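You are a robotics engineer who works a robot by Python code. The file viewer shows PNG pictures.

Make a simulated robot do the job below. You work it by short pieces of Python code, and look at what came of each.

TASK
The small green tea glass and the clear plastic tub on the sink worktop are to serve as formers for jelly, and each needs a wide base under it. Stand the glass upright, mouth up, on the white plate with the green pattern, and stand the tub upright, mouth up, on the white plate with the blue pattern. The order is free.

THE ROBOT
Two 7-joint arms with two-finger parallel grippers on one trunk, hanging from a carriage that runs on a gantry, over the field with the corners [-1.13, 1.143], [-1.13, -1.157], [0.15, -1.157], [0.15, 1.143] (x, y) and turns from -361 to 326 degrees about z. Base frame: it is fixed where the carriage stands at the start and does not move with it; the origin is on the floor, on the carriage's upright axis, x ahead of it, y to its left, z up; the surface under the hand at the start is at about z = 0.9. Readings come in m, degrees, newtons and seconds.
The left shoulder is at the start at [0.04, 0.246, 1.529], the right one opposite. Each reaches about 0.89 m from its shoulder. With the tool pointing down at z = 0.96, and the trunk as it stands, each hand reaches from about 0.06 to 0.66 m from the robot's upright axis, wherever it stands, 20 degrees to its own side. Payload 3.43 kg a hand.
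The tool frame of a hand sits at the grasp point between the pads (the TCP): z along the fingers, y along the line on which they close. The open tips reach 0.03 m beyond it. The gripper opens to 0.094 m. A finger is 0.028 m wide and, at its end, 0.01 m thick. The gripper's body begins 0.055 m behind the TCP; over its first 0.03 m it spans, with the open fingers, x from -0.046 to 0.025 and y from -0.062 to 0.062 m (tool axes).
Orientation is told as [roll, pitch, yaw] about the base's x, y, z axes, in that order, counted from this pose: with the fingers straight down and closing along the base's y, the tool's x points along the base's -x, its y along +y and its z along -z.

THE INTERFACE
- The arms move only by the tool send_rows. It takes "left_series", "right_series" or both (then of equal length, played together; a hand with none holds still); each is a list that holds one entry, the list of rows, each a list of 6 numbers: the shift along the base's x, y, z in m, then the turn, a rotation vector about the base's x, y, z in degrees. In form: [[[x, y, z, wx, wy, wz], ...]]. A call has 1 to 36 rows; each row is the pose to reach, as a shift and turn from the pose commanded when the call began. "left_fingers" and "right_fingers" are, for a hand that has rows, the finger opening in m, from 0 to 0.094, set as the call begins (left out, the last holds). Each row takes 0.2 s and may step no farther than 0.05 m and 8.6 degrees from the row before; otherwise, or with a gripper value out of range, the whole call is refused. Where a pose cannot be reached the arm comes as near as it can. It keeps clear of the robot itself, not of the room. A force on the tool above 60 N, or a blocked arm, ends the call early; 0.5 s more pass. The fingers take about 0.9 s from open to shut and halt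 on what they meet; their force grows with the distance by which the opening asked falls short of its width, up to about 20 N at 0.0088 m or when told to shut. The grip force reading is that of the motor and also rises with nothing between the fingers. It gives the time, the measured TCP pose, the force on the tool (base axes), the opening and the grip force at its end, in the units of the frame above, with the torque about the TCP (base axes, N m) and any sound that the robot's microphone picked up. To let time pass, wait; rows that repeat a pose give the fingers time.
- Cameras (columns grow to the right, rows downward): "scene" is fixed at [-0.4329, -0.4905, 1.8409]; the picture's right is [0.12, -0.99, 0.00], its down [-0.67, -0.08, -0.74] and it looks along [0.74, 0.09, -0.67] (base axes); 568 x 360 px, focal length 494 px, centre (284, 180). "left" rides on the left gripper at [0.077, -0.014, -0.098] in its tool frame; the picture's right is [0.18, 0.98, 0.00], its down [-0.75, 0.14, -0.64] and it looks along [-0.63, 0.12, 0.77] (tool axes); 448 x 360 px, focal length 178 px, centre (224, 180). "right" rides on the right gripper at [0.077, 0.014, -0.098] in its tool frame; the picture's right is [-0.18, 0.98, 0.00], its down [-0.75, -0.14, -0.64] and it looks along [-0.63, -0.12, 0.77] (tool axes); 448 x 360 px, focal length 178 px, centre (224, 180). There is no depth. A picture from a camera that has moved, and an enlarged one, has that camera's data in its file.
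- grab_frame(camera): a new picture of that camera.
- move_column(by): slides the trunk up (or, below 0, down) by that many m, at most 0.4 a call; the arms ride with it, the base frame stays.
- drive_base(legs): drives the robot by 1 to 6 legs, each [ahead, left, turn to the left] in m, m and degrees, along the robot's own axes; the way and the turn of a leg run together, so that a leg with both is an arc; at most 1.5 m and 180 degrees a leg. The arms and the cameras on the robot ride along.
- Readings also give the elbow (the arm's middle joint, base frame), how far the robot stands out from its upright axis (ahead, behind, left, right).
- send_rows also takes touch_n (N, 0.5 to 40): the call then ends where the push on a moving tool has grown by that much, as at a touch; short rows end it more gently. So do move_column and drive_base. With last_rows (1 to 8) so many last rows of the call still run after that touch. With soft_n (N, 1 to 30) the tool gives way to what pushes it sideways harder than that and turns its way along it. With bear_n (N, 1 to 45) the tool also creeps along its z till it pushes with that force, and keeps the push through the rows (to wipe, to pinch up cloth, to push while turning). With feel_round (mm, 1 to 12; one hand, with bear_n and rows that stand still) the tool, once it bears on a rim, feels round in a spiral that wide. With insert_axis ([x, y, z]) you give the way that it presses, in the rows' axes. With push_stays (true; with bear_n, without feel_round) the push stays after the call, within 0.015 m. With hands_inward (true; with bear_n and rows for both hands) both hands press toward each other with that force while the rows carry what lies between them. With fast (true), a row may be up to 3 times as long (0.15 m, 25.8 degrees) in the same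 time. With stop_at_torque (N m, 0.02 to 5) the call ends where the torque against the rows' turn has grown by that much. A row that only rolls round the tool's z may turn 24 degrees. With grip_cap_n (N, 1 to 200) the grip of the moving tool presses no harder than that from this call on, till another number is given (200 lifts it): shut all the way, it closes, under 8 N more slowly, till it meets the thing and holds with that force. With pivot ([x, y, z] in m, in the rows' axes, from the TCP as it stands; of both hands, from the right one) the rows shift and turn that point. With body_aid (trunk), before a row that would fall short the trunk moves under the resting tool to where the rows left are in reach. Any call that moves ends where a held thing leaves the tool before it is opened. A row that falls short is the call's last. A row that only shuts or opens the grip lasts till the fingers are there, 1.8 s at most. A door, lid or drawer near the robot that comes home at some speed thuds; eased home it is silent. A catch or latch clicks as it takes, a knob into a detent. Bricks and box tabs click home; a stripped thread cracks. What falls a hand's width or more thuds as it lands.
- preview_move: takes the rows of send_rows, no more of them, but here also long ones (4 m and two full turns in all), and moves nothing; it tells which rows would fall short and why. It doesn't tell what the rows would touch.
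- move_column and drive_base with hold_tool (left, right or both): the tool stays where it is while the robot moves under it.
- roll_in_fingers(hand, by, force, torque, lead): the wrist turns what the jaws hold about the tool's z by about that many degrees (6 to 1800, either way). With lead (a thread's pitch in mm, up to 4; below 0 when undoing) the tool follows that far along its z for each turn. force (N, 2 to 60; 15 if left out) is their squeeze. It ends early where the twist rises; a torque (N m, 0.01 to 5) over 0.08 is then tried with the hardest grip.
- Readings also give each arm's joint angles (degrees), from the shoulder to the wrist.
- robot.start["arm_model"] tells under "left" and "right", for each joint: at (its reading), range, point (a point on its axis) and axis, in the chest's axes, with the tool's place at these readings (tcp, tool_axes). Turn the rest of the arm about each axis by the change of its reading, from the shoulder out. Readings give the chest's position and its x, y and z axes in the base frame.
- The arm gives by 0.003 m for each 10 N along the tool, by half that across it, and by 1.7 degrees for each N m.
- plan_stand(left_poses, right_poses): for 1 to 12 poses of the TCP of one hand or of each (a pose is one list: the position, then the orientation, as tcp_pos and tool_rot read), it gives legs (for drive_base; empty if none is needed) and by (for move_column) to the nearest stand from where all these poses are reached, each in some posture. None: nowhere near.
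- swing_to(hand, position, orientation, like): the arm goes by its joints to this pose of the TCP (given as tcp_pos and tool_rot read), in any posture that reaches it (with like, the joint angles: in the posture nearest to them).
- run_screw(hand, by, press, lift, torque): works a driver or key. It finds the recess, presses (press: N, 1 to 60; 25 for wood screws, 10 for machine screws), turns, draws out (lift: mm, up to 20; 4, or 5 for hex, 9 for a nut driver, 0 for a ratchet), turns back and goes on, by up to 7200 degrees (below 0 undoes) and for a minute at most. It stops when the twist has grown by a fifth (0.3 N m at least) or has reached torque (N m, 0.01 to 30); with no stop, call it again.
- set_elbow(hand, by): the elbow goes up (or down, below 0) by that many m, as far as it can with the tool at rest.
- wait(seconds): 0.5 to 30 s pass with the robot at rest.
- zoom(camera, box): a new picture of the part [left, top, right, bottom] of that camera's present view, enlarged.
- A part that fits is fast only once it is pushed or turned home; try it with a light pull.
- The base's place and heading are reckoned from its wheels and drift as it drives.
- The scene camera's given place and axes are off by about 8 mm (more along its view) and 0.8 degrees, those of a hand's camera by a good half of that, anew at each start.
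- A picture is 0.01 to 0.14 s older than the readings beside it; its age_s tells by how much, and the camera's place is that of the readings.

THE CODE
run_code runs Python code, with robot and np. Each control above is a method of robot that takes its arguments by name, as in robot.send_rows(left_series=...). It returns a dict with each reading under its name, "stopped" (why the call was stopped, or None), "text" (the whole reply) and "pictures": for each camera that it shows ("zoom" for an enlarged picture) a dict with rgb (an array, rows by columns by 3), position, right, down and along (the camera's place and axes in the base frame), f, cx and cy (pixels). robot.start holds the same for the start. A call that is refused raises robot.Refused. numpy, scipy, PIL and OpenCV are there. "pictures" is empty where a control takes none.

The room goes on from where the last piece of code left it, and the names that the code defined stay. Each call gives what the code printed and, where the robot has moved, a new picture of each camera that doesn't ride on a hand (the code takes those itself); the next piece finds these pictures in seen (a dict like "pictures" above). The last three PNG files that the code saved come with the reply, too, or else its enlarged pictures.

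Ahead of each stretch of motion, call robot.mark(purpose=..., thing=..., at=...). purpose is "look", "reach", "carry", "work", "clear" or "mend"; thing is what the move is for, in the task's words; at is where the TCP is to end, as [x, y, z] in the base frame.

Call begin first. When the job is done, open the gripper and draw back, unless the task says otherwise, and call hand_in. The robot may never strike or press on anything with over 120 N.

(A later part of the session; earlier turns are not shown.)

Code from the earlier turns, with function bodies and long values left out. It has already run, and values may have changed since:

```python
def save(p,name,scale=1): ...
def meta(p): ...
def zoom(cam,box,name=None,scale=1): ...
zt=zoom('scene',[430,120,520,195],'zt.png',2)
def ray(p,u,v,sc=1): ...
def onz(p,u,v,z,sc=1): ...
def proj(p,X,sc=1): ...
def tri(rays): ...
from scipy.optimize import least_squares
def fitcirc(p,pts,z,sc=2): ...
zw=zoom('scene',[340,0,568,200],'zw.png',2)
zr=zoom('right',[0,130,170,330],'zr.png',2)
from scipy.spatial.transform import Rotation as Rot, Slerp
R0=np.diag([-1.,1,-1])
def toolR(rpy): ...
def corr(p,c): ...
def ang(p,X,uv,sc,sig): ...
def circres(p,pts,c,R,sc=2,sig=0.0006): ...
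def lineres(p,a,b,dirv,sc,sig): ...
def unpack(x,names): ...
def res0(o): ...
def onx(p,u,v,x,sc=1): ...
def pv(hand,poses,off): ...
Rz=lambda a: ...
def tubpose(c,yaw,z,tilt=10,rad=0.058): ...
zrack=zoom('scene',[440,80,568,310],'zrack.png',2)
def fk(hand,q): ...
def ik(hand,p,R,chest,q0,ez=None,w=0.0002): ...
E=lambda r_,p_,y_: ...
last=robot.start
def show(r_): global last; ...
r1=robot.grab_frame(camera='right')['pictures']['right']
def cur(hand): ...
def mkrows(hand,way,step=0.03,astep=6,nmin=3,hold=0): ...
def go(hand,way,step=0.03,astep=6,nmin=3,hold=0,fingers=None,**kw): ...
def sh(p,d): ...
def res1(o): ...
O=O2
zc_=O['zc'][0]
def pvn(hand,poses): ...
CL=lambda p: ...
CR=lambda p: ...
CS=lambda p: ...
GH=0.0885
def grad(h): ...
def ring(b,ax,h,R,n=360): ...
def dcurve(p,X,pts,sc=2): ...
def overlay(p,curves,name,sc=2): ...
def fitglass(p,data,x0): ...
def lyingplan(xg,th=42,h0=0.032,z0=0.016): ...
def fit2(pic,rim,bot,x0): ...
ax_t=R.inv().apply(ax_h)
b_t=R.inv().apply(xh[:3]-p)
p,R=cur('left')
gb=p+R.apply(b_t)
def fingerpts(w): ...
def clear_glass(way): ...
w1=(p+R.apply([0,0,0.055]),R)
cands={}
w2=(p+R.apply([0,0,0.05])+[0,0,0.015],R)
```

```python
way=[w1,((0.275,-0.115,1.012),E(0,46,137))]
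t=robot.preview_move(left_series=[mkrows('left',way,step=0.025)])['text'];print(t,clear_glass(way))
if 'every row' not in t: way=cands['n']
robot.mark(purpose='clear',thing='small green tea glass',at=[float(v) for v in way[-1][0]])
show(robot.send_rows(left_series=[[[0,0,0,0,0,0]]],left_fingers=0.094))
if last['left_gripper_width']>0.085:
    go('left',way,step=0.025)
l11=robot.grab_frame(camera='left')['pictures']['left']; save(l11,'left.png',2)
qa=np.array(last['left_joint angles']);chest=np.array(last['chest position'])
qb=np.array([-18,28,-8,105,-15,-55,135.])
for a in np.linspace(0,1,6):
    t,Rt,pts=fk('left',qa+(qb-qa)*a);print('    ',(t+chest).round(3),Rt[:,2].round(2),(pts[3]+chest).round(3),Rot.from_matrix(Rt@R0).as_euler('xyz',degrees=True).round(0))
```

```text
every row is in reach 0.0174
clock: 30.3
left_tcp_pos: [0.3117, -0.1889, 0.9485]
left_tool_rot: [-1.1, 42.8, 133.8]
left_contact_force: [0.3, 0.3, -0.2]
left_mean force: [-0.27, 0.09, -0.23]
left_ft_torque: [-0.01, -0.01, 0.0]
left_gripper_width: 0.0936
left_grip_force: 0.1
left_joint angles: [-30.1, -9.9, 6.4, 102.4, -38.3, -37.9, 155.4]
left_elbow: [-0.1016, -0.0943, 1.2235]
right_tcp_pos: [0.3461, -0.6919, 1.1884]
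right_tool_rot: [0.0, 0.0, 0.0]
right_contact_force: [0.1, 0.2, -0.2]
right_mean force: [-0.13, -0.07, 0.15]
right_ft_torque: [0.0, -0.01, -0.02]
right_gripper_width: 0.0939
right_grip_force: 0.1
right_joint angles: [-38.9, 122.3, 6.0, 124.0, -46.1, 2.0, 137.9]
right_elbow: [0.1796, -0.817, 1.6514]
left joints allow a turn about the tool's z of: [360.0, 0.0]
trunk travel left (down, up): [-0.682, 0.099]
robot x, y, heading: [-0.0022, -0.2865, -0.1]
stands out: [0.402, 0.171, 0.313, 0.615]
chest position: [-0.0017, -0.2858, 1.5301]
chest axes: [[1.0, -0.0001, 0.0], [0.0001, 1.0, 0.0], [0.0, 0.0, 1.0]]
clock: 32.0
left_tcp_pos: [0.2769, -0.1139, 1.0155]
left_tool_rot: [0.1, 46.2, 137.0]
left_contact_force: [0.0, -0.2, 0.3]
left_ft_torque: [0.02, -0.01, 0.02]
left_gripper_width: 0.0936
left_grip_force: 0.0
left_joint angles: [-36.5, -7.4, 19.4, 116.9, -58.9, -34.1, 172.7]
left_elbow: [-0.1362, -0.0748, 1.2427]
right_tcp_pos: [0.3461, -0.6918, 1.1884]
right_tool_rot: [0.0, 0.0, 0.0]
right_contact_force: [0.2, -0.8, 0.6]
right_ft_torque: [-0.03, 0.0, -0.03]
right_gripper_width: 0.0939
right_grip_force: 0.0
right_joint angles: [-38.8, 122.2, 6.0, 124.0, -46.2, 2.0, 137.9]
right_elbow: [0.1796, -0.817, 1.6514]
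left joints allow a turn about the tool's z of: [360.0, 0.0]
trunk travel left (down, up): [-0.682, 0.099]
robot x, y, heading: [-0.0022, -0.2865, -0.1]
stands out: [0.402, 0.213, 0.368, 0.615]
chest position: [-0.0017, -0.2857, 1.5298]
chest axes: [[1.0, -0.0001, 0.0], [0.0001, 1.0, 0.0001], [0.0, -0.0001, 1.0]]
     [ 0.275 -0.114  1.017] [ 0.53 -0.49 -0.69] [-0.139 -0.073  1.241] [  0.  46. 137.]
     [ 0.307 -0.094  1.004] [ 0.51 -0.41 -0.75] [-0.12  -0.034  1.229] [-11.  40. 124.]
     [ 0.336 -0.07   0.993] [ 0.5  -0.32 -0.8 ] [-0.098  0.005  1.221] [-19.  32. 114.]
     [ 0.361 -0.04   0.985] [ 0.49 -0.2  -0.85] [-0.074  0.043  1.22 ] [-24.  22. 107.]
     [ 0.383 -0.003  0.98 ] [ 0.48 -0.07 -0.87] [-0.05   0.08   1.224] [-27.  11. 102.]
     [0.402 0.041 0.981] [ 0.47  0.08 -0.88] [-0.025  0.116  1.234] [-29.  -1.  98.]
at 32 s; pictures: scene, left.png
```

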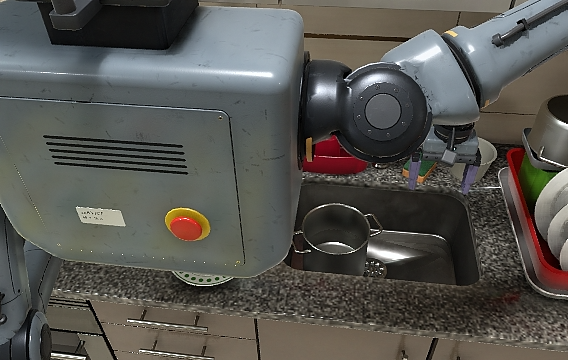

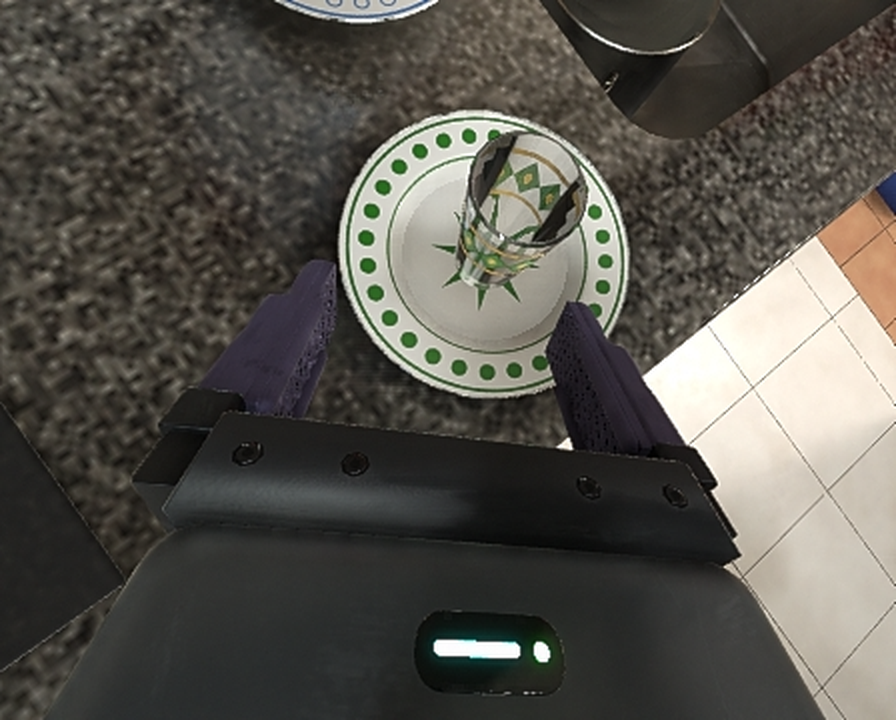

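```python
print('rim',fitcirc(CL(l11),[(468,185),(480,148),(520,131),(560,142),(587,190),(570,233),(525,249),(485,228)],0.9025+GH))
def trace(hand,qa,qb,chest):
    for a in np.linspace(0,1,6):
        t,Rt,pts=fk(hand,qa+(qb-qa)*a);print('    ',(t+chest).round(3),Rt[:,2].round(2),'el',(pts[3]+chest).round(3),'wr',(pts[5]+chest).round(3),Rot.from_matrix(Rt@R0).as_euler('xyz',degrees=True).round(0))
for qb in [(-30,25,22,120,-45,-40,150),(-28,32,15,120,-50,-40,150)]:
    print(qb);trace('left',qa,np.array(qb,float),chest)
qr=np.array(last['right_joint angles'])
RT=tubpose((0,0),55,1)[1]
for tgt in [(0.39,-0.69,1.09),(0.42,-0.72,1.08)]:
    q,e,pts=ik('right',np.array(tgt),RT,chest,np.array([30,60,-60,90,-50,-20,60.]),1.42)
    print(tgt,q.round(0),e);trace('right',qr,q,chest)
R1=CR(r1)
print('rack corner',onz(R1,130,197,0.988,2),onz(R1,265,380,0.988,2),'tray',onz(R1,200,190,0.91,2))
ZK=CS(zrack)
print('rack plate edge',tri([ray(R1,226,345,2),ray(ZK,1033,420,2)]))
print('pot handle',tri([ray(R1,150,478,2),ray(ZK,1045,238,2)]))
print('spout end',tri([ray(CS(zw),635,468,2),ray(CR(zr),352,497,2)]),'grey',tri([ray(CS(zw),975,468,2),ray(CR(zr),180,517,2)]))
```

```text
rim (array([ 0.3197, -0.1932]), np.float64(0.02896554652526044), np.float64(0.00044425766682135295))
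(-30, 25, 22, 120, -45, -40, 150)
     [ 0.275 -0.114  1.017] [ 0.53 -0.49 -0.69] el [-0.139 -0.073  1.241] wr [ 0.176 -0.021  1.149] [  0.  46. 137.]
     [ 0.291 -0.068  1.018] [ 0.53 -0.41 -0.74] el [-0.133 -0.034  1.236] wr [0.189 0.01  1.158] [-12.  41. 125.]
     [ 0.309 -0.023  1.026] [ 0.55 -0.33 -0.77] el [-0.125  0.004  1.234] wr [0.205 0.039 1.172] [-21.  35. 115.]
     [0.33  0.021 1.041] [ 0.57 -0.24 -0.78] el [-0.114  0.042  1.237] wr [0.221 0.067 1.19 ] [-28.  27. 107.]
     [0.353 0.062 1.062] [ 0.6  -0.15 -0.78] el [-0.102  0.079  1.243] wr [0.238 0.091 1.211] [-34.  19. 101.]
     [0.377 0.1   1.089] [ 0.64 -0.07 -0.77] el [-0.088  0.114  1.254] wr [0.256 0.113 1.235] [-39.  10.  96.]
(-28, 32, 15, 120, -50, -40, 150)
     [ 0.275 -0.114  1.017] [ 0.53 -0.49 -0.69] el [-0.139 -0.073  1.241] wr [ 0.176 -0.021  1.149] [  0.  46. 137.]
     [ 0.291 -0.077  1.02 ] [ 0.52 -0.44 -0.74] el [-0.131 -0.027  1.235] wr [0.193 0.006 1.16 ] [-12.  41. 122.]
     [ 0.308 -0.04   1.027] [ 0.51 -0.37 -0.77] el [-0.119  0.019  1.234] wr [0.211 0.031 1.174] [-21.  34. 109.]
     [ 0.328 -0.004  1.04 ] [ 0.52 -0.3  -0.8 ] el [-0.104  0.064  1.239] wr [0.229 0.054 1.192] [-28.  26.  99.]
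     [0.349 0.03  1.057] [ 0.53 -0.23 -0.81] el [-0.087  0.107  1.249] wr [0.248 0.073 1.212] [-32.  16.  91.]
     [0.372 0.062 1.079] [ 0.56 -0.15 -0.82] el [-0.068  0.147  1.266] wr [0.266 0.091 1.235] [-35.   6.  84.]
(0.39, -0.69, 1.09) [ 34.  69. -56. 109. -72. -31.  64.] 1.3915022982146593e-07
     [ 0.345 -0.693  1.19 ] [-0.  0. -1.] el [ 0.177 -0.817  1.653] wr [ 0.345 -0.693  1.38 ] [ 0.  0. -0.]
     [ 0.342 -0.764  1.192] [ 0.09 -0.08 -0.99] el [ 0.116 -0.848  1.628] wr [ 0.325 -0.749  1.38 ] [-5. -5.  2.]
     [ 0.331 -0.794  1.17 ] [ 0.11 -0.11 -0.99] el [ 0.076 -0.866  1.579] wr [ 0.309 -0.774  1.357] [-7. -6.  8.]
     [ 0.331 -0.785  1.135] [ 0.12 -0.1  -0.99] el [ 0.066 -0.871  1.518] wr [ 0.309 -0.766  1.323] [-8. -5. 18.]
     [ 0.352 -0.745  1.104] [ 0.12 -0.09 -0.99] el [ 0.087 -0.861  1.461] wr [ 0.329 -0.729  1.292] [-8. -3. 34.]
     [ 0.39 -0.69  1.09] [ 0.14 -0.1  -0.98] el [ 0.135 -0.839  1.42 ] wr [ 0.363 -0.671  1.277] [-10.  -0.  55.]
(0.42, -0.72, 1.08) [ 38.  68. -58. 100. -69. -29.  57.] 8.683607526357442e-08
     [ 0.345 -0.693  1.19 ] [-0.  0. -1.] el [ 0.177 -0.817  1.653] wr [ 0.345 -0.693  1.38 ] [ 0.  0. -0.]
     [ 0.35  -0.773  1.194] [ 0.1  -0.08 -0.99] el [ 0.114 -0.849  1.627] wr [ 0.331 -0.759  1.382] [-5. -6.  2.]
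     [ 0.344 -0.813  1.171] [ 0.14 -0.11 -0.98] el [ 0.075 -0.867  1.576] wr [ 0.318 -0.793  1.358] [-7. -7.  7.]
     [ 0.348 -0.81   1.132] [ 0.14 -0.1  -0.99] el [ 0.067 -0.871  1.514] wr [ 0.322 -0.791  1.319] [-8. -6. 18.]
     [ 0.374 -0.773  1.096] [ 0.13 -0.08 -0.99] el [ 0.092 -0.86   1.457] wr [ 0.349 -0.758  1.284] [-8. -4. 34.]
     [ 0.42 -0.72  1.08] [ 0.14 -0.1  -0.98] el [ 0.145 -0.836  1.42 ] wr [ 0.393 -0.701  1.267] [-10.  -0.  55.]
rack corner [ 0.3008 -0.9492  0.988 ] [ 0.508  -0.9474  0.988 ] tray [ 0.3177 -0.9446  0.91  ]
rack plate edge (array([ 0.4435, -0.9486,  1.0064]), [np.float64(0.0032809692741233086), np.float64(0.003280969274123352)])
pot handle (array([ 0.4312, -0.9021,  1.1766]), [np.float64(0.009384569634101229), np.float64(0.009384569634100958)])
spout end (array([ 0.5639, -0.6968,  1.1408]), [np.float64(0.0013656678568370337), np.float64(0.0013656678568370044)]) grey (array([ 0.673 , -0.9506,  1.0864]), [np.float64(0.002159456500127336), np.float64(0.0021594565001274847)])
at 32 s; pictures: none, as the robot has not moved
```

```python
qb=np.array([-30,26,22,120,-45,-40,150.])
t,Rt,pts=fk('left',qb);tp=[float(v) for v in t+chest];ro=[float(v) for v in Rot.from_matrix(Rt@R0).as_euler('xyz',degrees=True)]
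robot.mark(purpose='clear',thing='small green tea glass',at=tp)
try: show(robot.swing_to(hand='left',position=tp,orientation=ro,like=[float(v) for v in qb]))
except robot.Refused as ex: print('refused',ex)
rk=zoom('right',[0,110,200,330],'rk.png',2)
sk=zoom('scene',[490,85,568,185],'sk.png',2)
sk2=zoom('scene',[490,160,568,300],'sk2.png',2)
```

```text
clock: 33.9
left_tcp_pos: [0.3784, 0.1045, 1.0917]
left_tool_rot: [-39.0, 9.0, 95.6]
left_contact_force: [-0.4, -0.6, -0.6]
left_ft_torque: [-0.02, -0.03, 0.01]
left_gripper_width: 0.0936
left_grip_force: 0.1
left_joint angles: [-30.4, 26.1, 22.3, 120.4, -45.1, -39.8, 150.3]
left_elbow: [-0.0873, 0.1203, 1.2549]
right_tcp_pos: [0.346, -0.692, 1.1885]
right_tool_rot: [0.0, 0.0, 0.0]
right_contact_force: [0.9, -0.5, 0.0]
right_ft_torque: [0.0, 0.0, 0.01]
right_gripper_width: 0.0939
right_grip_force: 0.1
right_joint angles: [-38.8, 122.2, 6.0, 124.0, -46.2, 2.0, 137.9]
right_elbow: [0.1796, -0.817, 1.6514]
trunk travel left (down, up): [-0.682, 0.099]
robot x, y, heading: [-0.0022, -0.2865, -0.1]
stands out: [0.442, 0.152, 0.51, 0.615]
chest position: [-0.0017, -0.2858, 1.5297]
chest axes: [[1.0, -0.0001, 0.0], [0.0001, 1.0, -0.0001], [0.0, 0.0001, 1.0]]
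rk.png (360, 448, 3) {'position': array([ 0.2685, -0.6775,  1.2859]), 'right': array([0.1832, 0.983 , 0.0015]), 'down': array([ 0.7533, -0.1414,  0.6423]), 'along': array([ 0.6315, -0.1166, -0.7665]), 'f': 290.6, 'cx': 366.5, 'cy': 114.5, 'age_s': 0.027}
sk.png (360, 568, 3) {'position': array([-0.4329, -0.4905,  1.8409]), 'right': array([ 0.1197, -0.9928,  0.    ]), 'down': array([-0.6653, -0.0802, -0.7422]), 'along': array([ 0.7369,  0.0888, -0.6701]), 'f': 1780.4, 'cx': -454.4, 'cy': 342.0, 'age_s': 0.078}
sk2.png (360, 568, 3) {'position': array([-0.4329, -0.4905,  1.8409]), 'right': array([ 0.1197, -0.9928,  0.    ]), 'down': array([-0.6653, -0.0802, -0.7422]), 'along': array([ 0.7369,  0.0888, -0.6701]), 'f': 1271.7, 'cx': -162.3, 'cy': 51.4, 'age_s': 0.078}
at 34 s; pictures: scene, rk.png, sk.png, sk2.png
```

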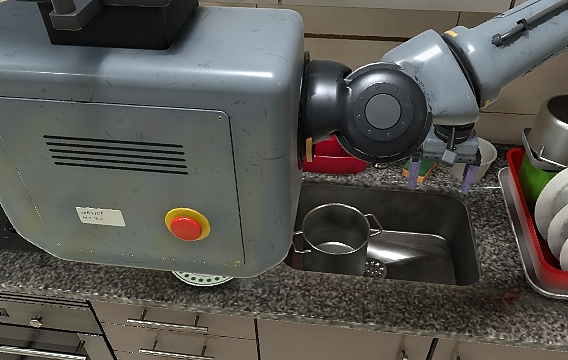

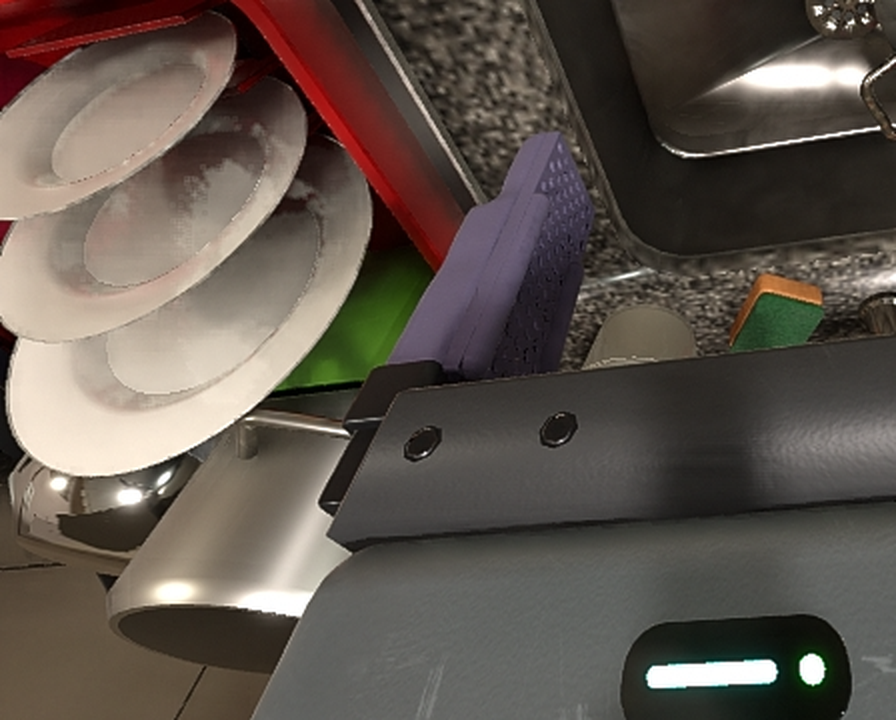

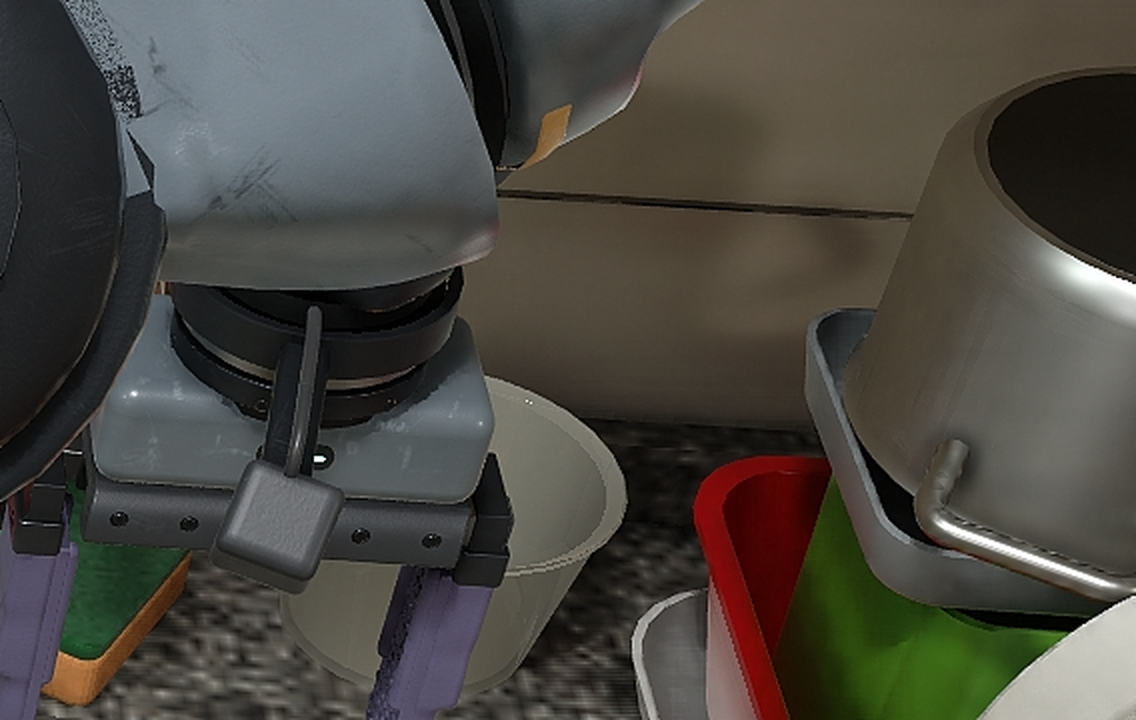

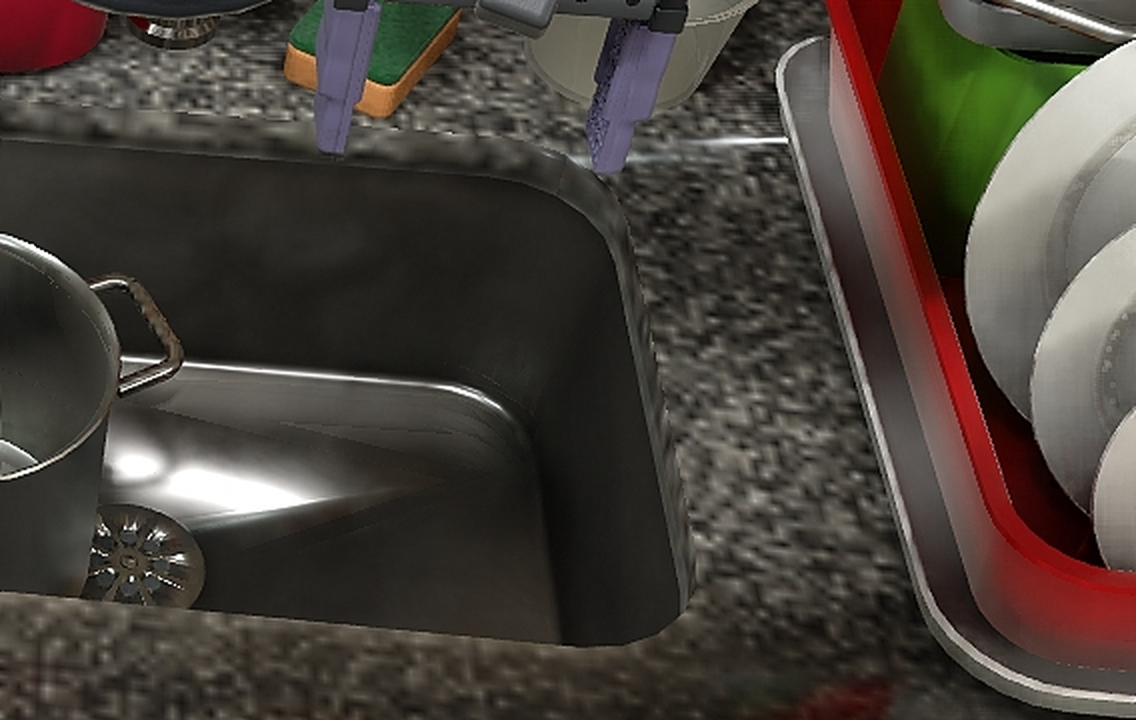

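```python
SK=CS(sk)
print('grey edge',onz(SK,807,335,1.086,2),onz(SK,870,515,1.086,2),'handle',onz(SK,917,510,1.10,2),onz(SK,917,510,1.12,2),'pot',onz(SK,845,400,1.09,2))
pl_s=[(1130,45),(1060,95),(1000,165),(968,250),(966,300),(985,365),(1025,418)]
pl_r=[(345,150),(372,215),(355,290),(290,375),(200,445),(110,476),(30,455),(6,390)]
def f(x): return dcurve(CS(sk2),ring(x[:3],[1,x[3],x[4]],0,x[5]),pl_s)+dcurve(CR(rk),ring(x[:3],[1,x[3],x[4]],0,x[5]),pl_r)
so=least_squares(f,[0.45,-1.08,1.02,0,-0.2,0.12],x_scale=[.01,.01,.01,.1,.1,.01]);print('plate',so.x,np.abs(so.fun).max())
rackplate=ring(so.x[:3],[1,so.x[3],so.x[4]],0,so.x[5],60)
# tap model
tb_=onz(CS(zw),460,592,zc_,2);se=np.array([0.564,-0.697,1.141]);print('tap base',tb_)
dv=se[:2]-tb_[:2];Lh=np.linalg.norm(dv);dv/=Lh;nrm=np.r_[-dv[1],dv[0],0]
tap=[]
for uv in [(480,490),(490,400),(500,310),(520,268),(555,254),(595,280),(625,330),(640,390),(635,468)]:
    o,d=ray(CS(zw),*uv,2);tap.append(o+d*((tb_-o)@nrm)/(d@nrm))
tap=np.array(tap);print(tap)
tapP=np.concatenate([np.linspace(a,b,8) for a,b in zip(tap[:-1],tap[1:])])
for yaw in [45,55,65]:
    pT,RT=tubpose((0.719,-0.858),yaw,0.97,tilt=10,rad=0.060);M=RT.as_matrix()@R0
    body=np.array([(x,y,z) for x in(-0.046,0.025) for y in(-0.055,0,0.055) for z in(-0.055,-0.11)])@M.T+pT
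    cam=M@[0.082,0.014,-0.103]+pT;wr=M@[0,0,-0.19]+pT
    print(yaw,'tcp',pT.round(3),'cam',cam.round(3),'wrist',wr.round(3),'body y',body[:,1].min().round(3),body[:,1].max().round(3),'z',body[:,2].max().round(3))
```

```text
grey edge [ 0.6628 -0.9463  1.086 ] [ 0.5615 -0.9445  1.086 ] handle [ 0.5476 -0.9517  1.1   ] [ 0.5213 -0.9393  1.12  ] pot [ 0.6198 -0.9484  1.09  ]
plate [ 0.4677 -1.0787  1.0168 -0.0173 -0.3432  0.1223] 2.3461947599613113
tap base [ 0.7206 -0.6123  0.8974]
[[ 0.715  -0.6154  1.0057]
 [ 0.7191 -0.6132  1.0861]
 [ 0.7229 -0.6111  1.161 ]
 [ 0.7083 -0.619   1.2039]
 [ 0.6753 -0.6369  1.2343]
 [ 0.6334 -0.6595  1.24  ]
 [ 0.5984 -0.6784  1.2251]
 [ 0.575  -0.691   1.1956]
 [ 0.5649 -0.6965  1.1417]]
45 tcp [ 0.677 -0.816  0.97 ] cam [ 0.596 -0.851  1.069] wrist [ 0.653 -0.792  1.157] body y -0.865 -0.731 z 1.088
55 tcp [ 0.67  -0.824  0.97 ] cam [ 0.597 -0.873  1.069] wrist [ 0.643 -0.805  1.157] body y -0.87 -0.744 z 1.088
65 tcp [ 0.665 -0.833  0.97 ] cam [ 0.601 -0.894  1.069] wrist [ 0.635 -0.819  1.157] body y -0.874 -0.76 z 1.088
at 34 s; pictures: none, as the robot has not moved
```

```python
YT=58
pT,RT=tubpose((0.719,-0.858),YT,0.97,tilt=10,rad=0.060)
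chest=np.array(last['chest position']);qr=np.array(last['right_joint angles'])
tgt=np.array([0.395,-0.70,1.065])
q,e,pts=ik('right',tgt,RT,chest,np.array([30,60,-60,90,-50,-20,60.]),1.385);print(q.round(0),e);trace('right',qr,q,chest)
robot.mark(purpose='reach',thing='clear plastic tub',at=[float(v) for v in pT])
try:
    show(robot.swing_to(hand='right',position=[float(v) for v in tgt],orientation=[float(v) for v in RT.as_euler('xyz',degrees=True)],like=[float(v) for v in q]))
    for off in [(0.09,-0.125,0),(0.11,-0.125,0),(0.13,-0.125,0)]:
        off=np.array(off)
        print(off,pvn('right',[(pT+RT.apply([0,0,0.06])-off,RT),(pT+RT.apply([0,0,-0.012])-off,RT),(pT+[0,0,0.03]-off,RT),(np.array([0.45,-0.82,1.02])-off,RT)])[:150])
except robot.Refused as ex: print('refused',ex)
```

```text
[ 21.  65. -41. 104. -72. -35.  53.] 2.316758570411936e-07
     [ 0.345 -0.693  1.19 ] [-0.  0. -1.] el [ 0.177 -0.817  1.653] wr [ 0.345 -0.693  1.38 ] [ 0.  0. -0.]
     [ 0.351 -0.762  1.188] [ 0.1  -0.07 -0.99] el [ 0.119 -0.85   1.621] wr [ 0.331 -0.748  1.377] [-5. -6.  4.]
     [ 0.345 -0.797  1.165] [ 0.14 -0.11 -0.98] el [ 0.08  -0.868  1.568] wr [ 0.318 -0.776  1.352] [-8. -7. 11.]
     [ 0.345 -0.796  1.127] [ 0.15 -0.12 -0.98] el [ 0.066 -0.87   1.503] wr [ 0.318 -0.773  1.314] [-9. -5. 22.]
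     [ 0.361 -0.76   1.089] [ 0.14 -0.1  -0.98] el [ 0.08  -0.857  1.438] wr [ 0.335 -0.741  1.277] [-10.  -3.  38.]
     [ 0.395 -0.7    1.065] [ 0.15 -0.09 -0.98] el [ 0.119 -0.83   1.386] wr [ 0.367 -0.682  1.252] [-10.   0.  58.]
clock: 36.5
left_tcp_pos: [0.3785, 0.1046, 1.0918]
left_tool_rot: [-39.0, 9.1, 95.6]
left_contact_force: [0.1, -0.2, -0.2]
left_ft_torque: [0.01, -0.01, -0.01]
left_gripper_width: 0.0936
left_grip_force: 0.1
left_joint angles: [-30.4, 25.9, 22.2, 120.2, -44.9, -39.8, 150.0]
left_elbow: [-0.0854, 0.1235, 1.2556]
right_tcp_pos: [0.3953, -0.7, 1.0655]
right_tool_rot: [-10.2, 0.0, 58.0]
right_contact_force: [-0.3, 1.5, -0.4]
right_ft_torque: [-0.02, -0.01, -0.02]
right_gripper_width: 0.0939
right_grip_force: 0.0
right_joint angles: [20.1, 64.7, -39.8, 104.0, -71.8, -35.6, 52.6]
right_elbow: [0.119, -0.8282, 1.3853]
trunk travel left (down, up): [-0.682, 0.099]
robot x, y, heading: [-0.0022, -0.2865, -0.1]
stands out: [0.455, 0.152, 0.51, 0.624]
chest position: [0.0003, -0.2872, 1.5298]
chest axes: [[1.0, -0.0001, 0.0], [0.0001, 1.0, 0.0001], [0.0, -0.0001, 1.0]]
[ 0.09  -0.125  0.   ] every row is in reach
[ 0.11  -0.125  0.   ] every row is in reach
[ 0.13  -0.125  0.   ] every row is in reach
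at 37 s; pictures: scene
```

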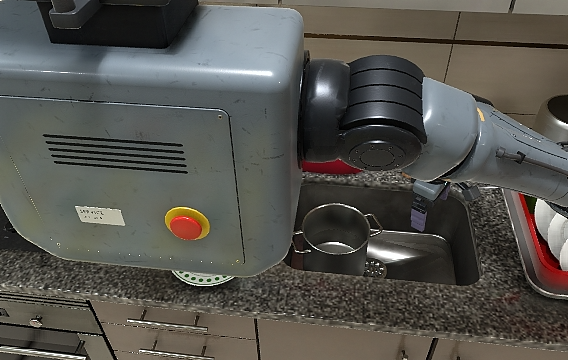

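```python
robot.mark(purpose='reach',thing='clear plastic tub',at=[float(v) for v in pT])
show(robot.drive_base(legs=[[0.10,-0.12,0]]))
r2=robot.grab_frame(camera='right')['pictures']['right']
tb=O['tb']
overlay(CR(r2),[ring([tb[0],tb[1],tb[2]],[0,0,1],0,tb[3]),ring([tb[0],tb[1],zc_],[0,0,1],0,tb[4]),tap,ring(O['bp'][[0,1,3]],[0,0,1],0,0.1)],'ov.png')
save(r2,'right.png',2)
```

```text
clock: 38.2
left_tcp_pos: [0.4775, -0.0188, 1.091]
left_tool_rot: [-39.0, 9.1, 95.5]
left_contact_force: [-0.2, 0.3, 0.8]
left_ft_torque: [0.02, -0.03, 0.0]
left_gripper_width: 0.0936
left_grip_force: 0.0
left_joint angles: [-30.4, 25.9, 22.3, 120.2, -44.9, -39.7, 150.0]
left_elbow: [0.0147, -0.0041, 1.2575]
right_tcp_pos: [0.493, -0.8223, 1.0646]
right_tool_rot: [-10.2, -0.1, 57.8]
right_contact_force: [-0.5, -0.1, 0.0]
right_ft_torque: [-0.02, 0.05, -0.01]
right_gripper_width: 0.0939
right_grip_force: 0.0
right_joint angles: [20.0, 64.8, -39.7, 103.9, -71.7, -35.3, 52.6]
right_elbow: [0.2146, -0.9538, 1.3846]
trunk travel left (down, up): [-0.682, 0.099]
robot x, y, heading: [0.0986, -0.4069, 0.0]
stands out: [0.455, 0.152, 0.51, 0.624]
chest position: [0.0987, -0.4068, 1.5303]
chest axes: [[1.0, -0.002, 0.0001], [0.002, 1.0, -0.0002], [-0.0001, 0.0002, 1.0]]
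at 38 s; pictures: scene, ov.png, right.png
```

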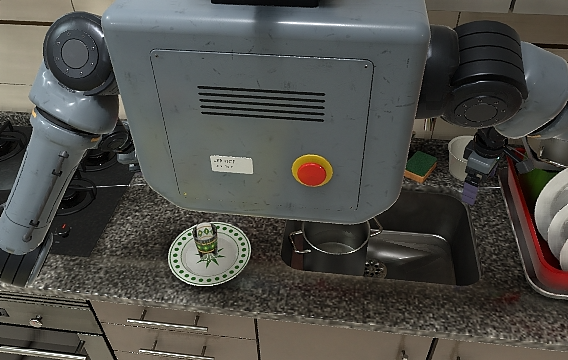

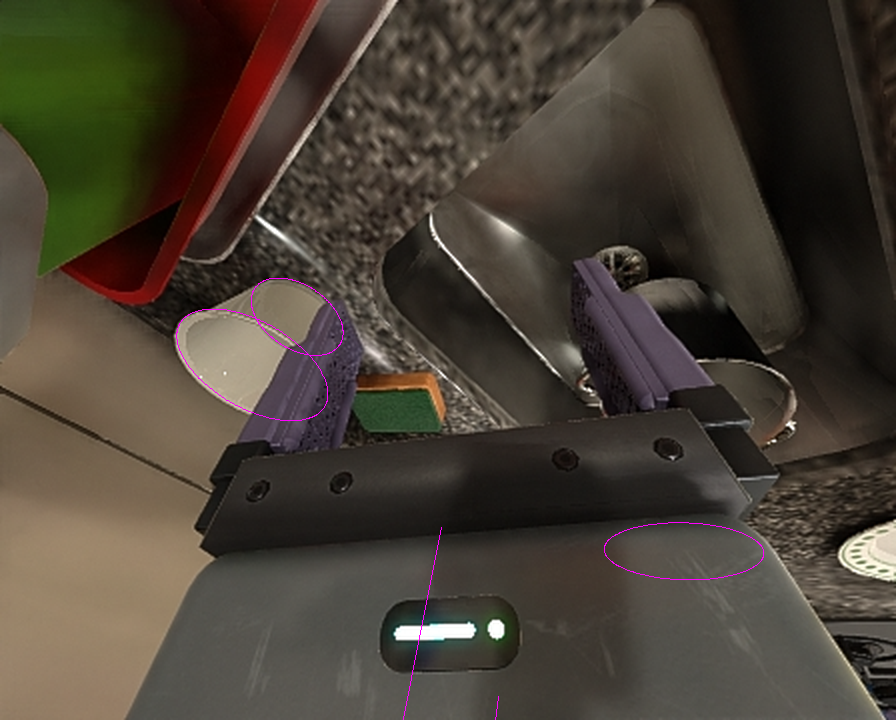

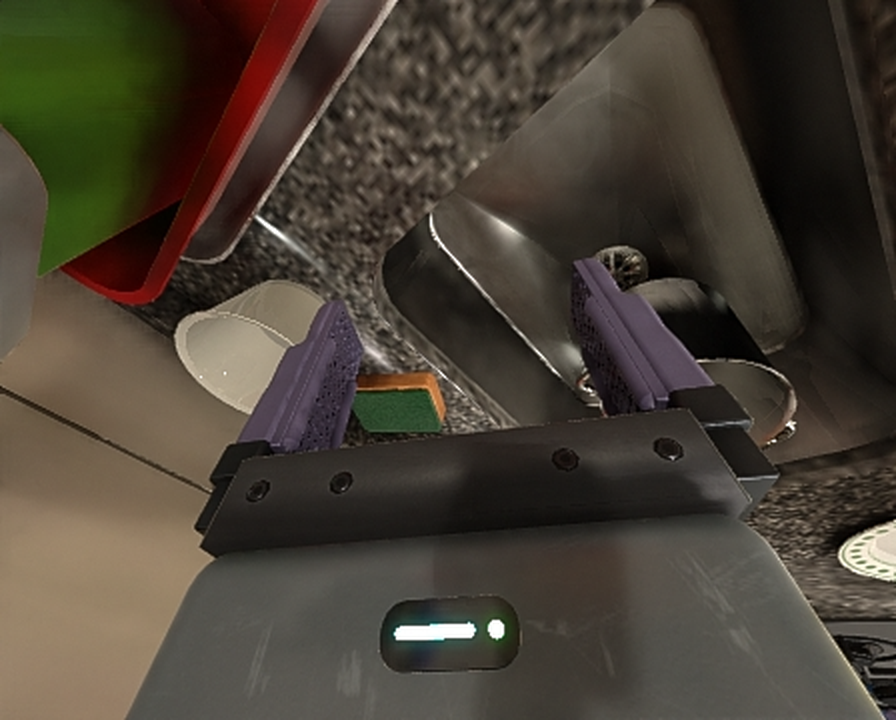

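```python
robot.mark(purpose='reach',thing='clear plastic tub',at=[float(v) for v in pT])
go('right',[((0.60,-0.828,1.045),RT),(pT+RT.apply([0,0,0.052]),RT)],step=0.028,fingers=0.04)
r3=robot.grab_frame(camera='right')['pictures']['right']
save(r3,'right.png',2)
z3=zoom('right',[70,70,290,245],'z3.png',2)
zs3=zoom('scene',[400,70,568,200],'zs3.png',2)
```

```text
clock: 40.4
left_tcp_pos: [0.4777, -0.0192, 1.0909]
left_tool_rot: [-39.0, 9.1, 95.5]
left_contact_force: [0.2, 0.7, 0.5]
left_ft_torque: [-0.01, -0.01, 0.0]
left_gripper_width: 0.0936
left_grip_force: 0.0
left_joint angles: [-30.4, 25.9, 22.2, 120.2, -44.9, -39.8, 150.0]
left_elbow: [0.0127, -0.0047, 1.2551]
right_tcp_pos: [0.6594, -0.8208, 1.0222]
right_tool_rot: [-9.9, -0.1, 57.8]
right_contact_force: [0.0, -0.8, -0.3]
right_ft_torque: [0.01, -0.04, 0.02]
right_gripper_width: 0.0404
right_grip_force: 0.0
right_joint angles: [43.3, 39.9, -46.5, 57.4, -66.3, -37.6, 26.1]
right_elbow: [0.3418, -0.8508, 1.3438]
right joints allow a turn about the tool's z of: [360.0, -240.0]
trunk travel left (down, up): [-0.682, 0.099]
robot x, y, heading: [0.0989, -0.4074, 0.0]
stands out: [0.607, 0.152, 0.51, 0.527]
chest position: [0.0989, -0.4072, 1.5303]
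chest axes: [[1.0, -0.002, -0.0001], [0.002, 1.0, 0.0], [0.0001, 0.0, 1.0]]
z3.png (360, 448, 3) {'position': array([ 0.5917, -0.8683,  1.1148]), 'right': array([-0.72  ,  0.6728, -0.17  ]), 'down': array([0.4253, 0.6215, 0.6579]), 'along': array([ 0.5483,  0.4014, -0.7336]), 'f': 361.7, 'cx': 313.6, 'cy': 225.8, 'age_s': 0.029}
zs3.png (360, 568, 3) {'position': array([-0.4329, -0.4905,  1.8409]), 'right': array([ 0.1197, -0.9928,  0.    ]), 'down': array([-0.6653, -0.0802, -0.7422]), 'along': array([ 0.7369,  0.0888, -0.6701]), 'f': 1369.5, 'cx': -218.5, 'cy': 304.6, 'age_s': 0.114}
at 40 s; pictures: scene, right.png, z3.png, zs3.png
```

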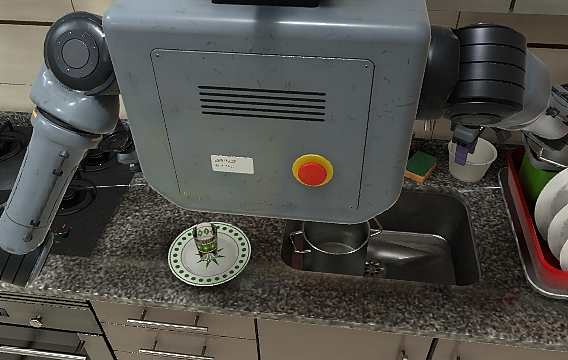

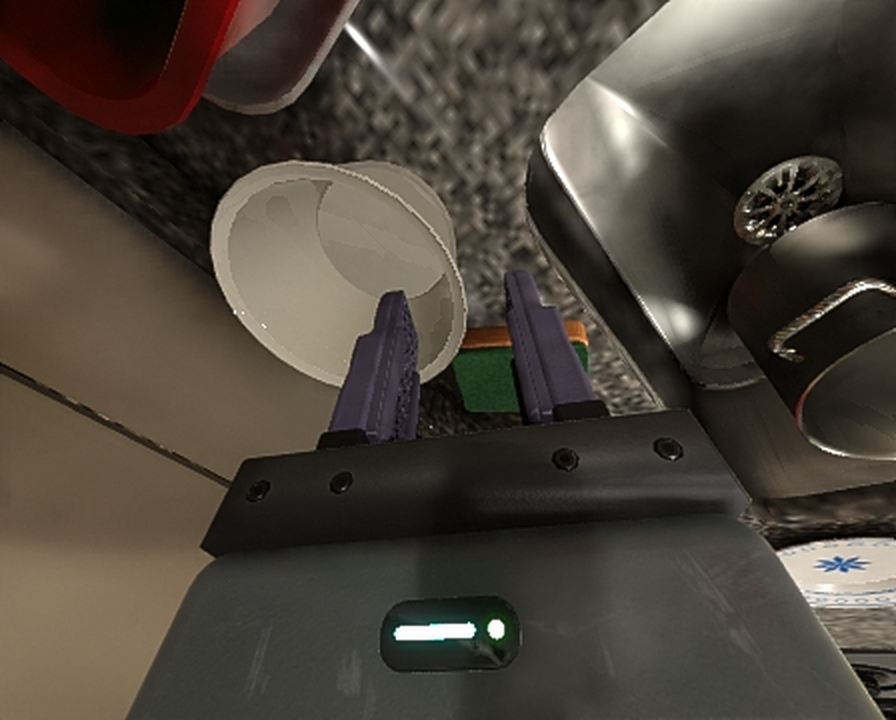

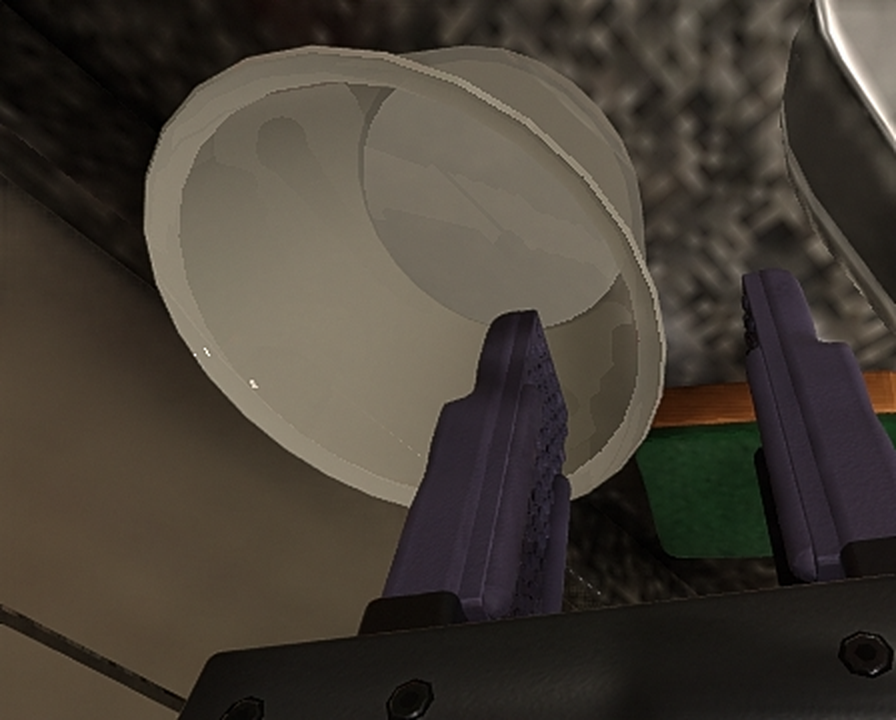

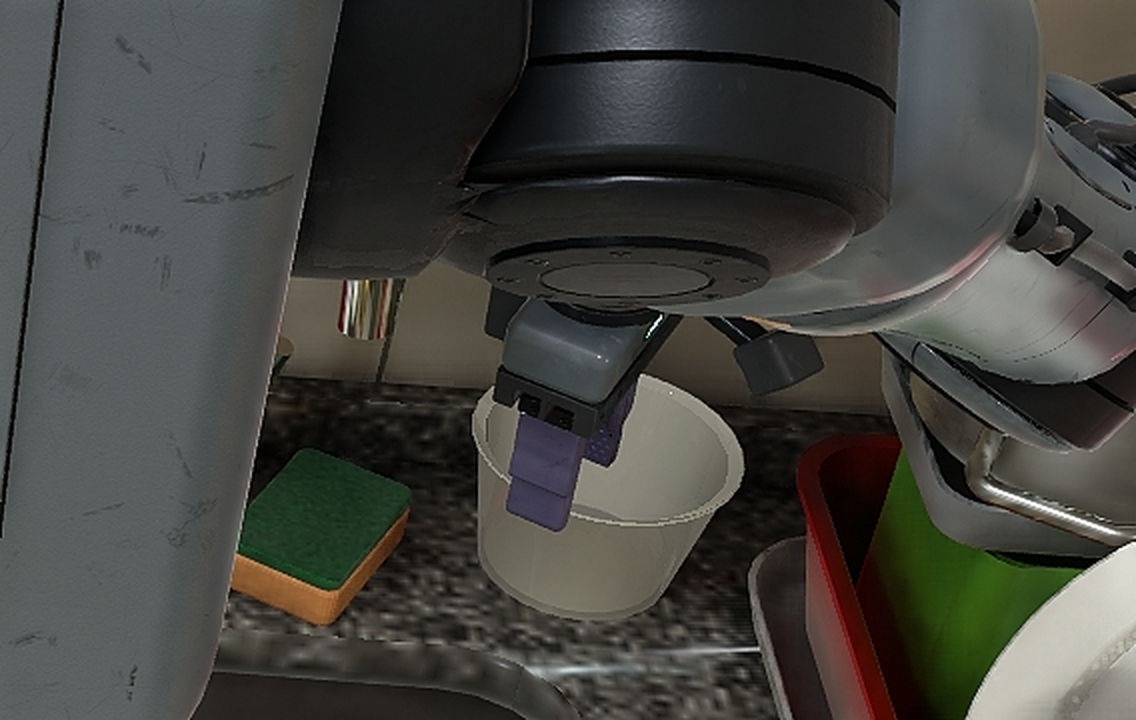

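```python
tr3=[(144,210),(160,135),(200,85),(255,54),(315,45),(385,53),(470,85),(550,142),(615,212),(655,290),(666,360),(655,420),(622,467),(580,495),(400,504),(320,468),(250,416),(190,345),(155,275)]
ti3=[(180,220),(195,155),(240,103),(320,82),(200,315),(260,392),(330,447),(415,486),(580,468),(620,425),(638,360),(625,280)]
tb3=[(415,52),(470,45),(520,56),(570,88),(610,130),(635,178),(645,230)]
tib3=[(365,130),(360,180),(378,240),(420,290),(480,322),(560,325),(600,303)]
for z in [0.972,0.975,0.978]: print(z,fitcirc(CR(z3),tr3,z),fitcirc(CR(z3),ti3,z-0.002))
for z in [0.897,0.9,0.903]: print(z,fitcirc(CR(z3),tb3,z),fitcirc(CR(z3),tib3,z))
print('scene inner',fitcirc(CS(zt),[(334,260),(360,208),(420,177),(500,168),(600,186),(690,230),(745,290),(752,345)],0.973))
```

```text
0.972 (array([ 0.7236, -0.8544]), np.float64(0.06743245285751225), np.float64(0.0003435343200466063)) (array([ 0.7225, -0.8548]), np.float64(0.06012502720025203), np.float64(0.0005281338391965812))
0.975 (array([ 0.7209, -0.8548]), np.float64(0.06604889644126806), np.float64(0.00033648579826580906)) (array([ 0.7199, -0.8552]), np.float64(0.05890804846293635), np.float64(0.0005174439870220911))
0.978 (array([ 0.7181, -0.8552]), np.float64(0.06466534002503256), np.float64(0.0003294372764850217)) (array([ 0.7172, -0.8556]), np.float64(0.05769106972561753), np.float64(0.0005067541348476169))
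0.897 (array([ 0.7276, -0.854 ]), np.float64(0.05344328100263027), np.float64(0.00021009387998638263)) (array([ 0.7224, -0.8549]), np.float64(0.04676946972009534), np.float64(0.00034564673794292234))
0.9 (array([ 0.7258, -0.8542]), np.float64(0.052718513248420695), np.float64(0.0002072447048099585)) (array([ 0.7207, -0.8552]), np.float64(0.04613520844534196), np.float64(0.00034095927105623567))
0.903 (array([ 0.7239, -0.8545]), np.float64(0.05199374549419265), np.float64(0.00020439552963356515)) (array([ 0.7189, -0.8555]), np.float64(0.04550094717059692), np.float64(0.00033627180416951615))
scene inner (array([ 0.7199, -0.8578]), np.float64(0.05857410792628069), np.float64(0.00022621247243652406))
at 40 s; pictures: none, as the robot has not moved
```

```python
pT,RT=tubpose((0.720,-0.855),YT,0.967,tilt=10,rad=0.059)
robot.mark(purpose='reach',thing='clear plastic tub',at=[float(v) for v in pT])
ok=go('right',[(pT,RT)],step=0.018)
print('err',cur('right')[0]-pT)
if ok and np.linalg.norm(last['right_contact_force'])<4 and np.linalg.norm(cur('right')[0]-pT)<0.005:
    show(robot.send_rows(right_series=[[[0,0,0,0,0,0]]],right_fingers=0.0,grip_cap_n=200))
z4=zoom('right',[30,80,290,290],'z3.png',2)
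zs4=zoom('scene',[430,120,520,195],'zs3.png',2)
```

```text
clock: 41.9
left_tcp_pos: [0.4778, -0.0191, 1.091]
left_tool_rot: [-39.0, 9.1, 95.5]
left_contact_force: [0.5, -0.1, 0.4]
left_ft_torque: [0.05, -0.01, 0.0]
left_gripper_width: 0.0936
left_grip_force: 0.0
left_joint angles: [-30.4, 25.9, 22.3, 120.2, -44.9, -39.8, 150.0]
left_elbow: [0.0127, -0.0047, 1.2551]
right_tcp_pos: [0.673, -0.8234, 0.9672]
right_tool_rot: [-9.8, -0.1, 58.3]
right_contact_force: [0.0, 0.5, 0.1]
right_ft_torque: [-0.04, 0.0, 0.02]
right_gripper_width: 0.0404
right_grip_force: 0.1
right_joint angles: [45.0, 33.1, -50.4, 41.2, -55.3, -33.1, 14.1]
right_elbow: [0.3639, -0.8177, 1.3335]
right joints allow a turn about the tool's z of: [360.0, -240.0]
trunk travel left (down, up): [-0.682, 0.099]
robot x, y, heading: [0.0989, -0.4074, 0.0]
stands out: [0.62, 0.152, 0.51, 0.496]
chest position: [0.099, -0.4071, 1.5303]
chest axes: [[1.0, -0.002, 0.0], [0.002, 1.0, 0.0], [0.0, 0.0, 1.0]]
err [0.003  0.0003 0.0002]
clock: 43.4
left_tcp_pos: [0.4787, -0.019, 1.0906]
left_tool_rot: [-39.0, 9.1, 95.5]
left_contact_force: [0.3, 0.3, -0.7]
left_mean force: [0.01, -0.06, 0.05]
left_ft_torque: [0.0, 0.01, 0.02]
left_gripper_width: 0.0936
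left_grip_force: 0.0
left_joint angles: [-30.4, 25.9, 22.3, 120.2, -44.9, -39.7, 150.0]
left_elbow: [0.0127, -0.0047, 1.2551]
right_tcp_pos: [0.6726, -0.8231, 0.9675]
right_tool_rot: [-10.4, 0.1, 58.3]
right_contact_force: [0.4, -0.8, 1.5]
right_mean force: [-0.06, -0.08, 0.65]
right_ft_torque: [-0.05, -0.17, -0.09]
right_gripper_width: 0.0094
right_grip_force: 20.0
right_joint angles: [44.4, 33.5, -50.5, 42.6, -54.9, -33.7, 14.8]
right_elbow: [0.3578, -0.8187, 1.3311]
right joints allow a turn about the tool's z of: [360.0, -240.0]
trunk travel left (down, up): [-0.682, 0.099]
robot x, y, heading: [0.0989, -0.4074, 0.0]
stands out: [0.619, 0.152, 0.51, 0.495]
chest position: [0.0991, -0.4073, 1.5303]
chest axes: [[1.0, -0.002, 0.0002], [0.002, 1.0, -0.0002], [-0.0002, 0.0002, 1.0]]
z3.png (360, 448, 3) {'position': array([ 0.6039, -0.8716,  1.06  ]), 'right': array([-0.7242,  0.6662, -0.1783]), 'down': array([0.4165, 0.6285, 0.6569]), 'along': array([ 0.5496,  0.4014, -0.7327]), 'f': 304.5, 'cx': 333.7, 'cy': 171.4, 'age_s': 0.03}
zs3.png (360, 568, 3) {'position': array([-0.4329, -0.4905,  1.8409]), 'right': array([ 0.1197, -0.9928,  0.    ]), 'down': array([-0.6653, -0.0802, -0.7422]), 'along': array([ 0.7369,  0.0888, -0.6701]), 'f': 2373.8, 'cx': -632.8, 'cy': 288.0, 'age_s': 0.115}
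at 43 s; pictures: scene, z3.png, zs3.png
```

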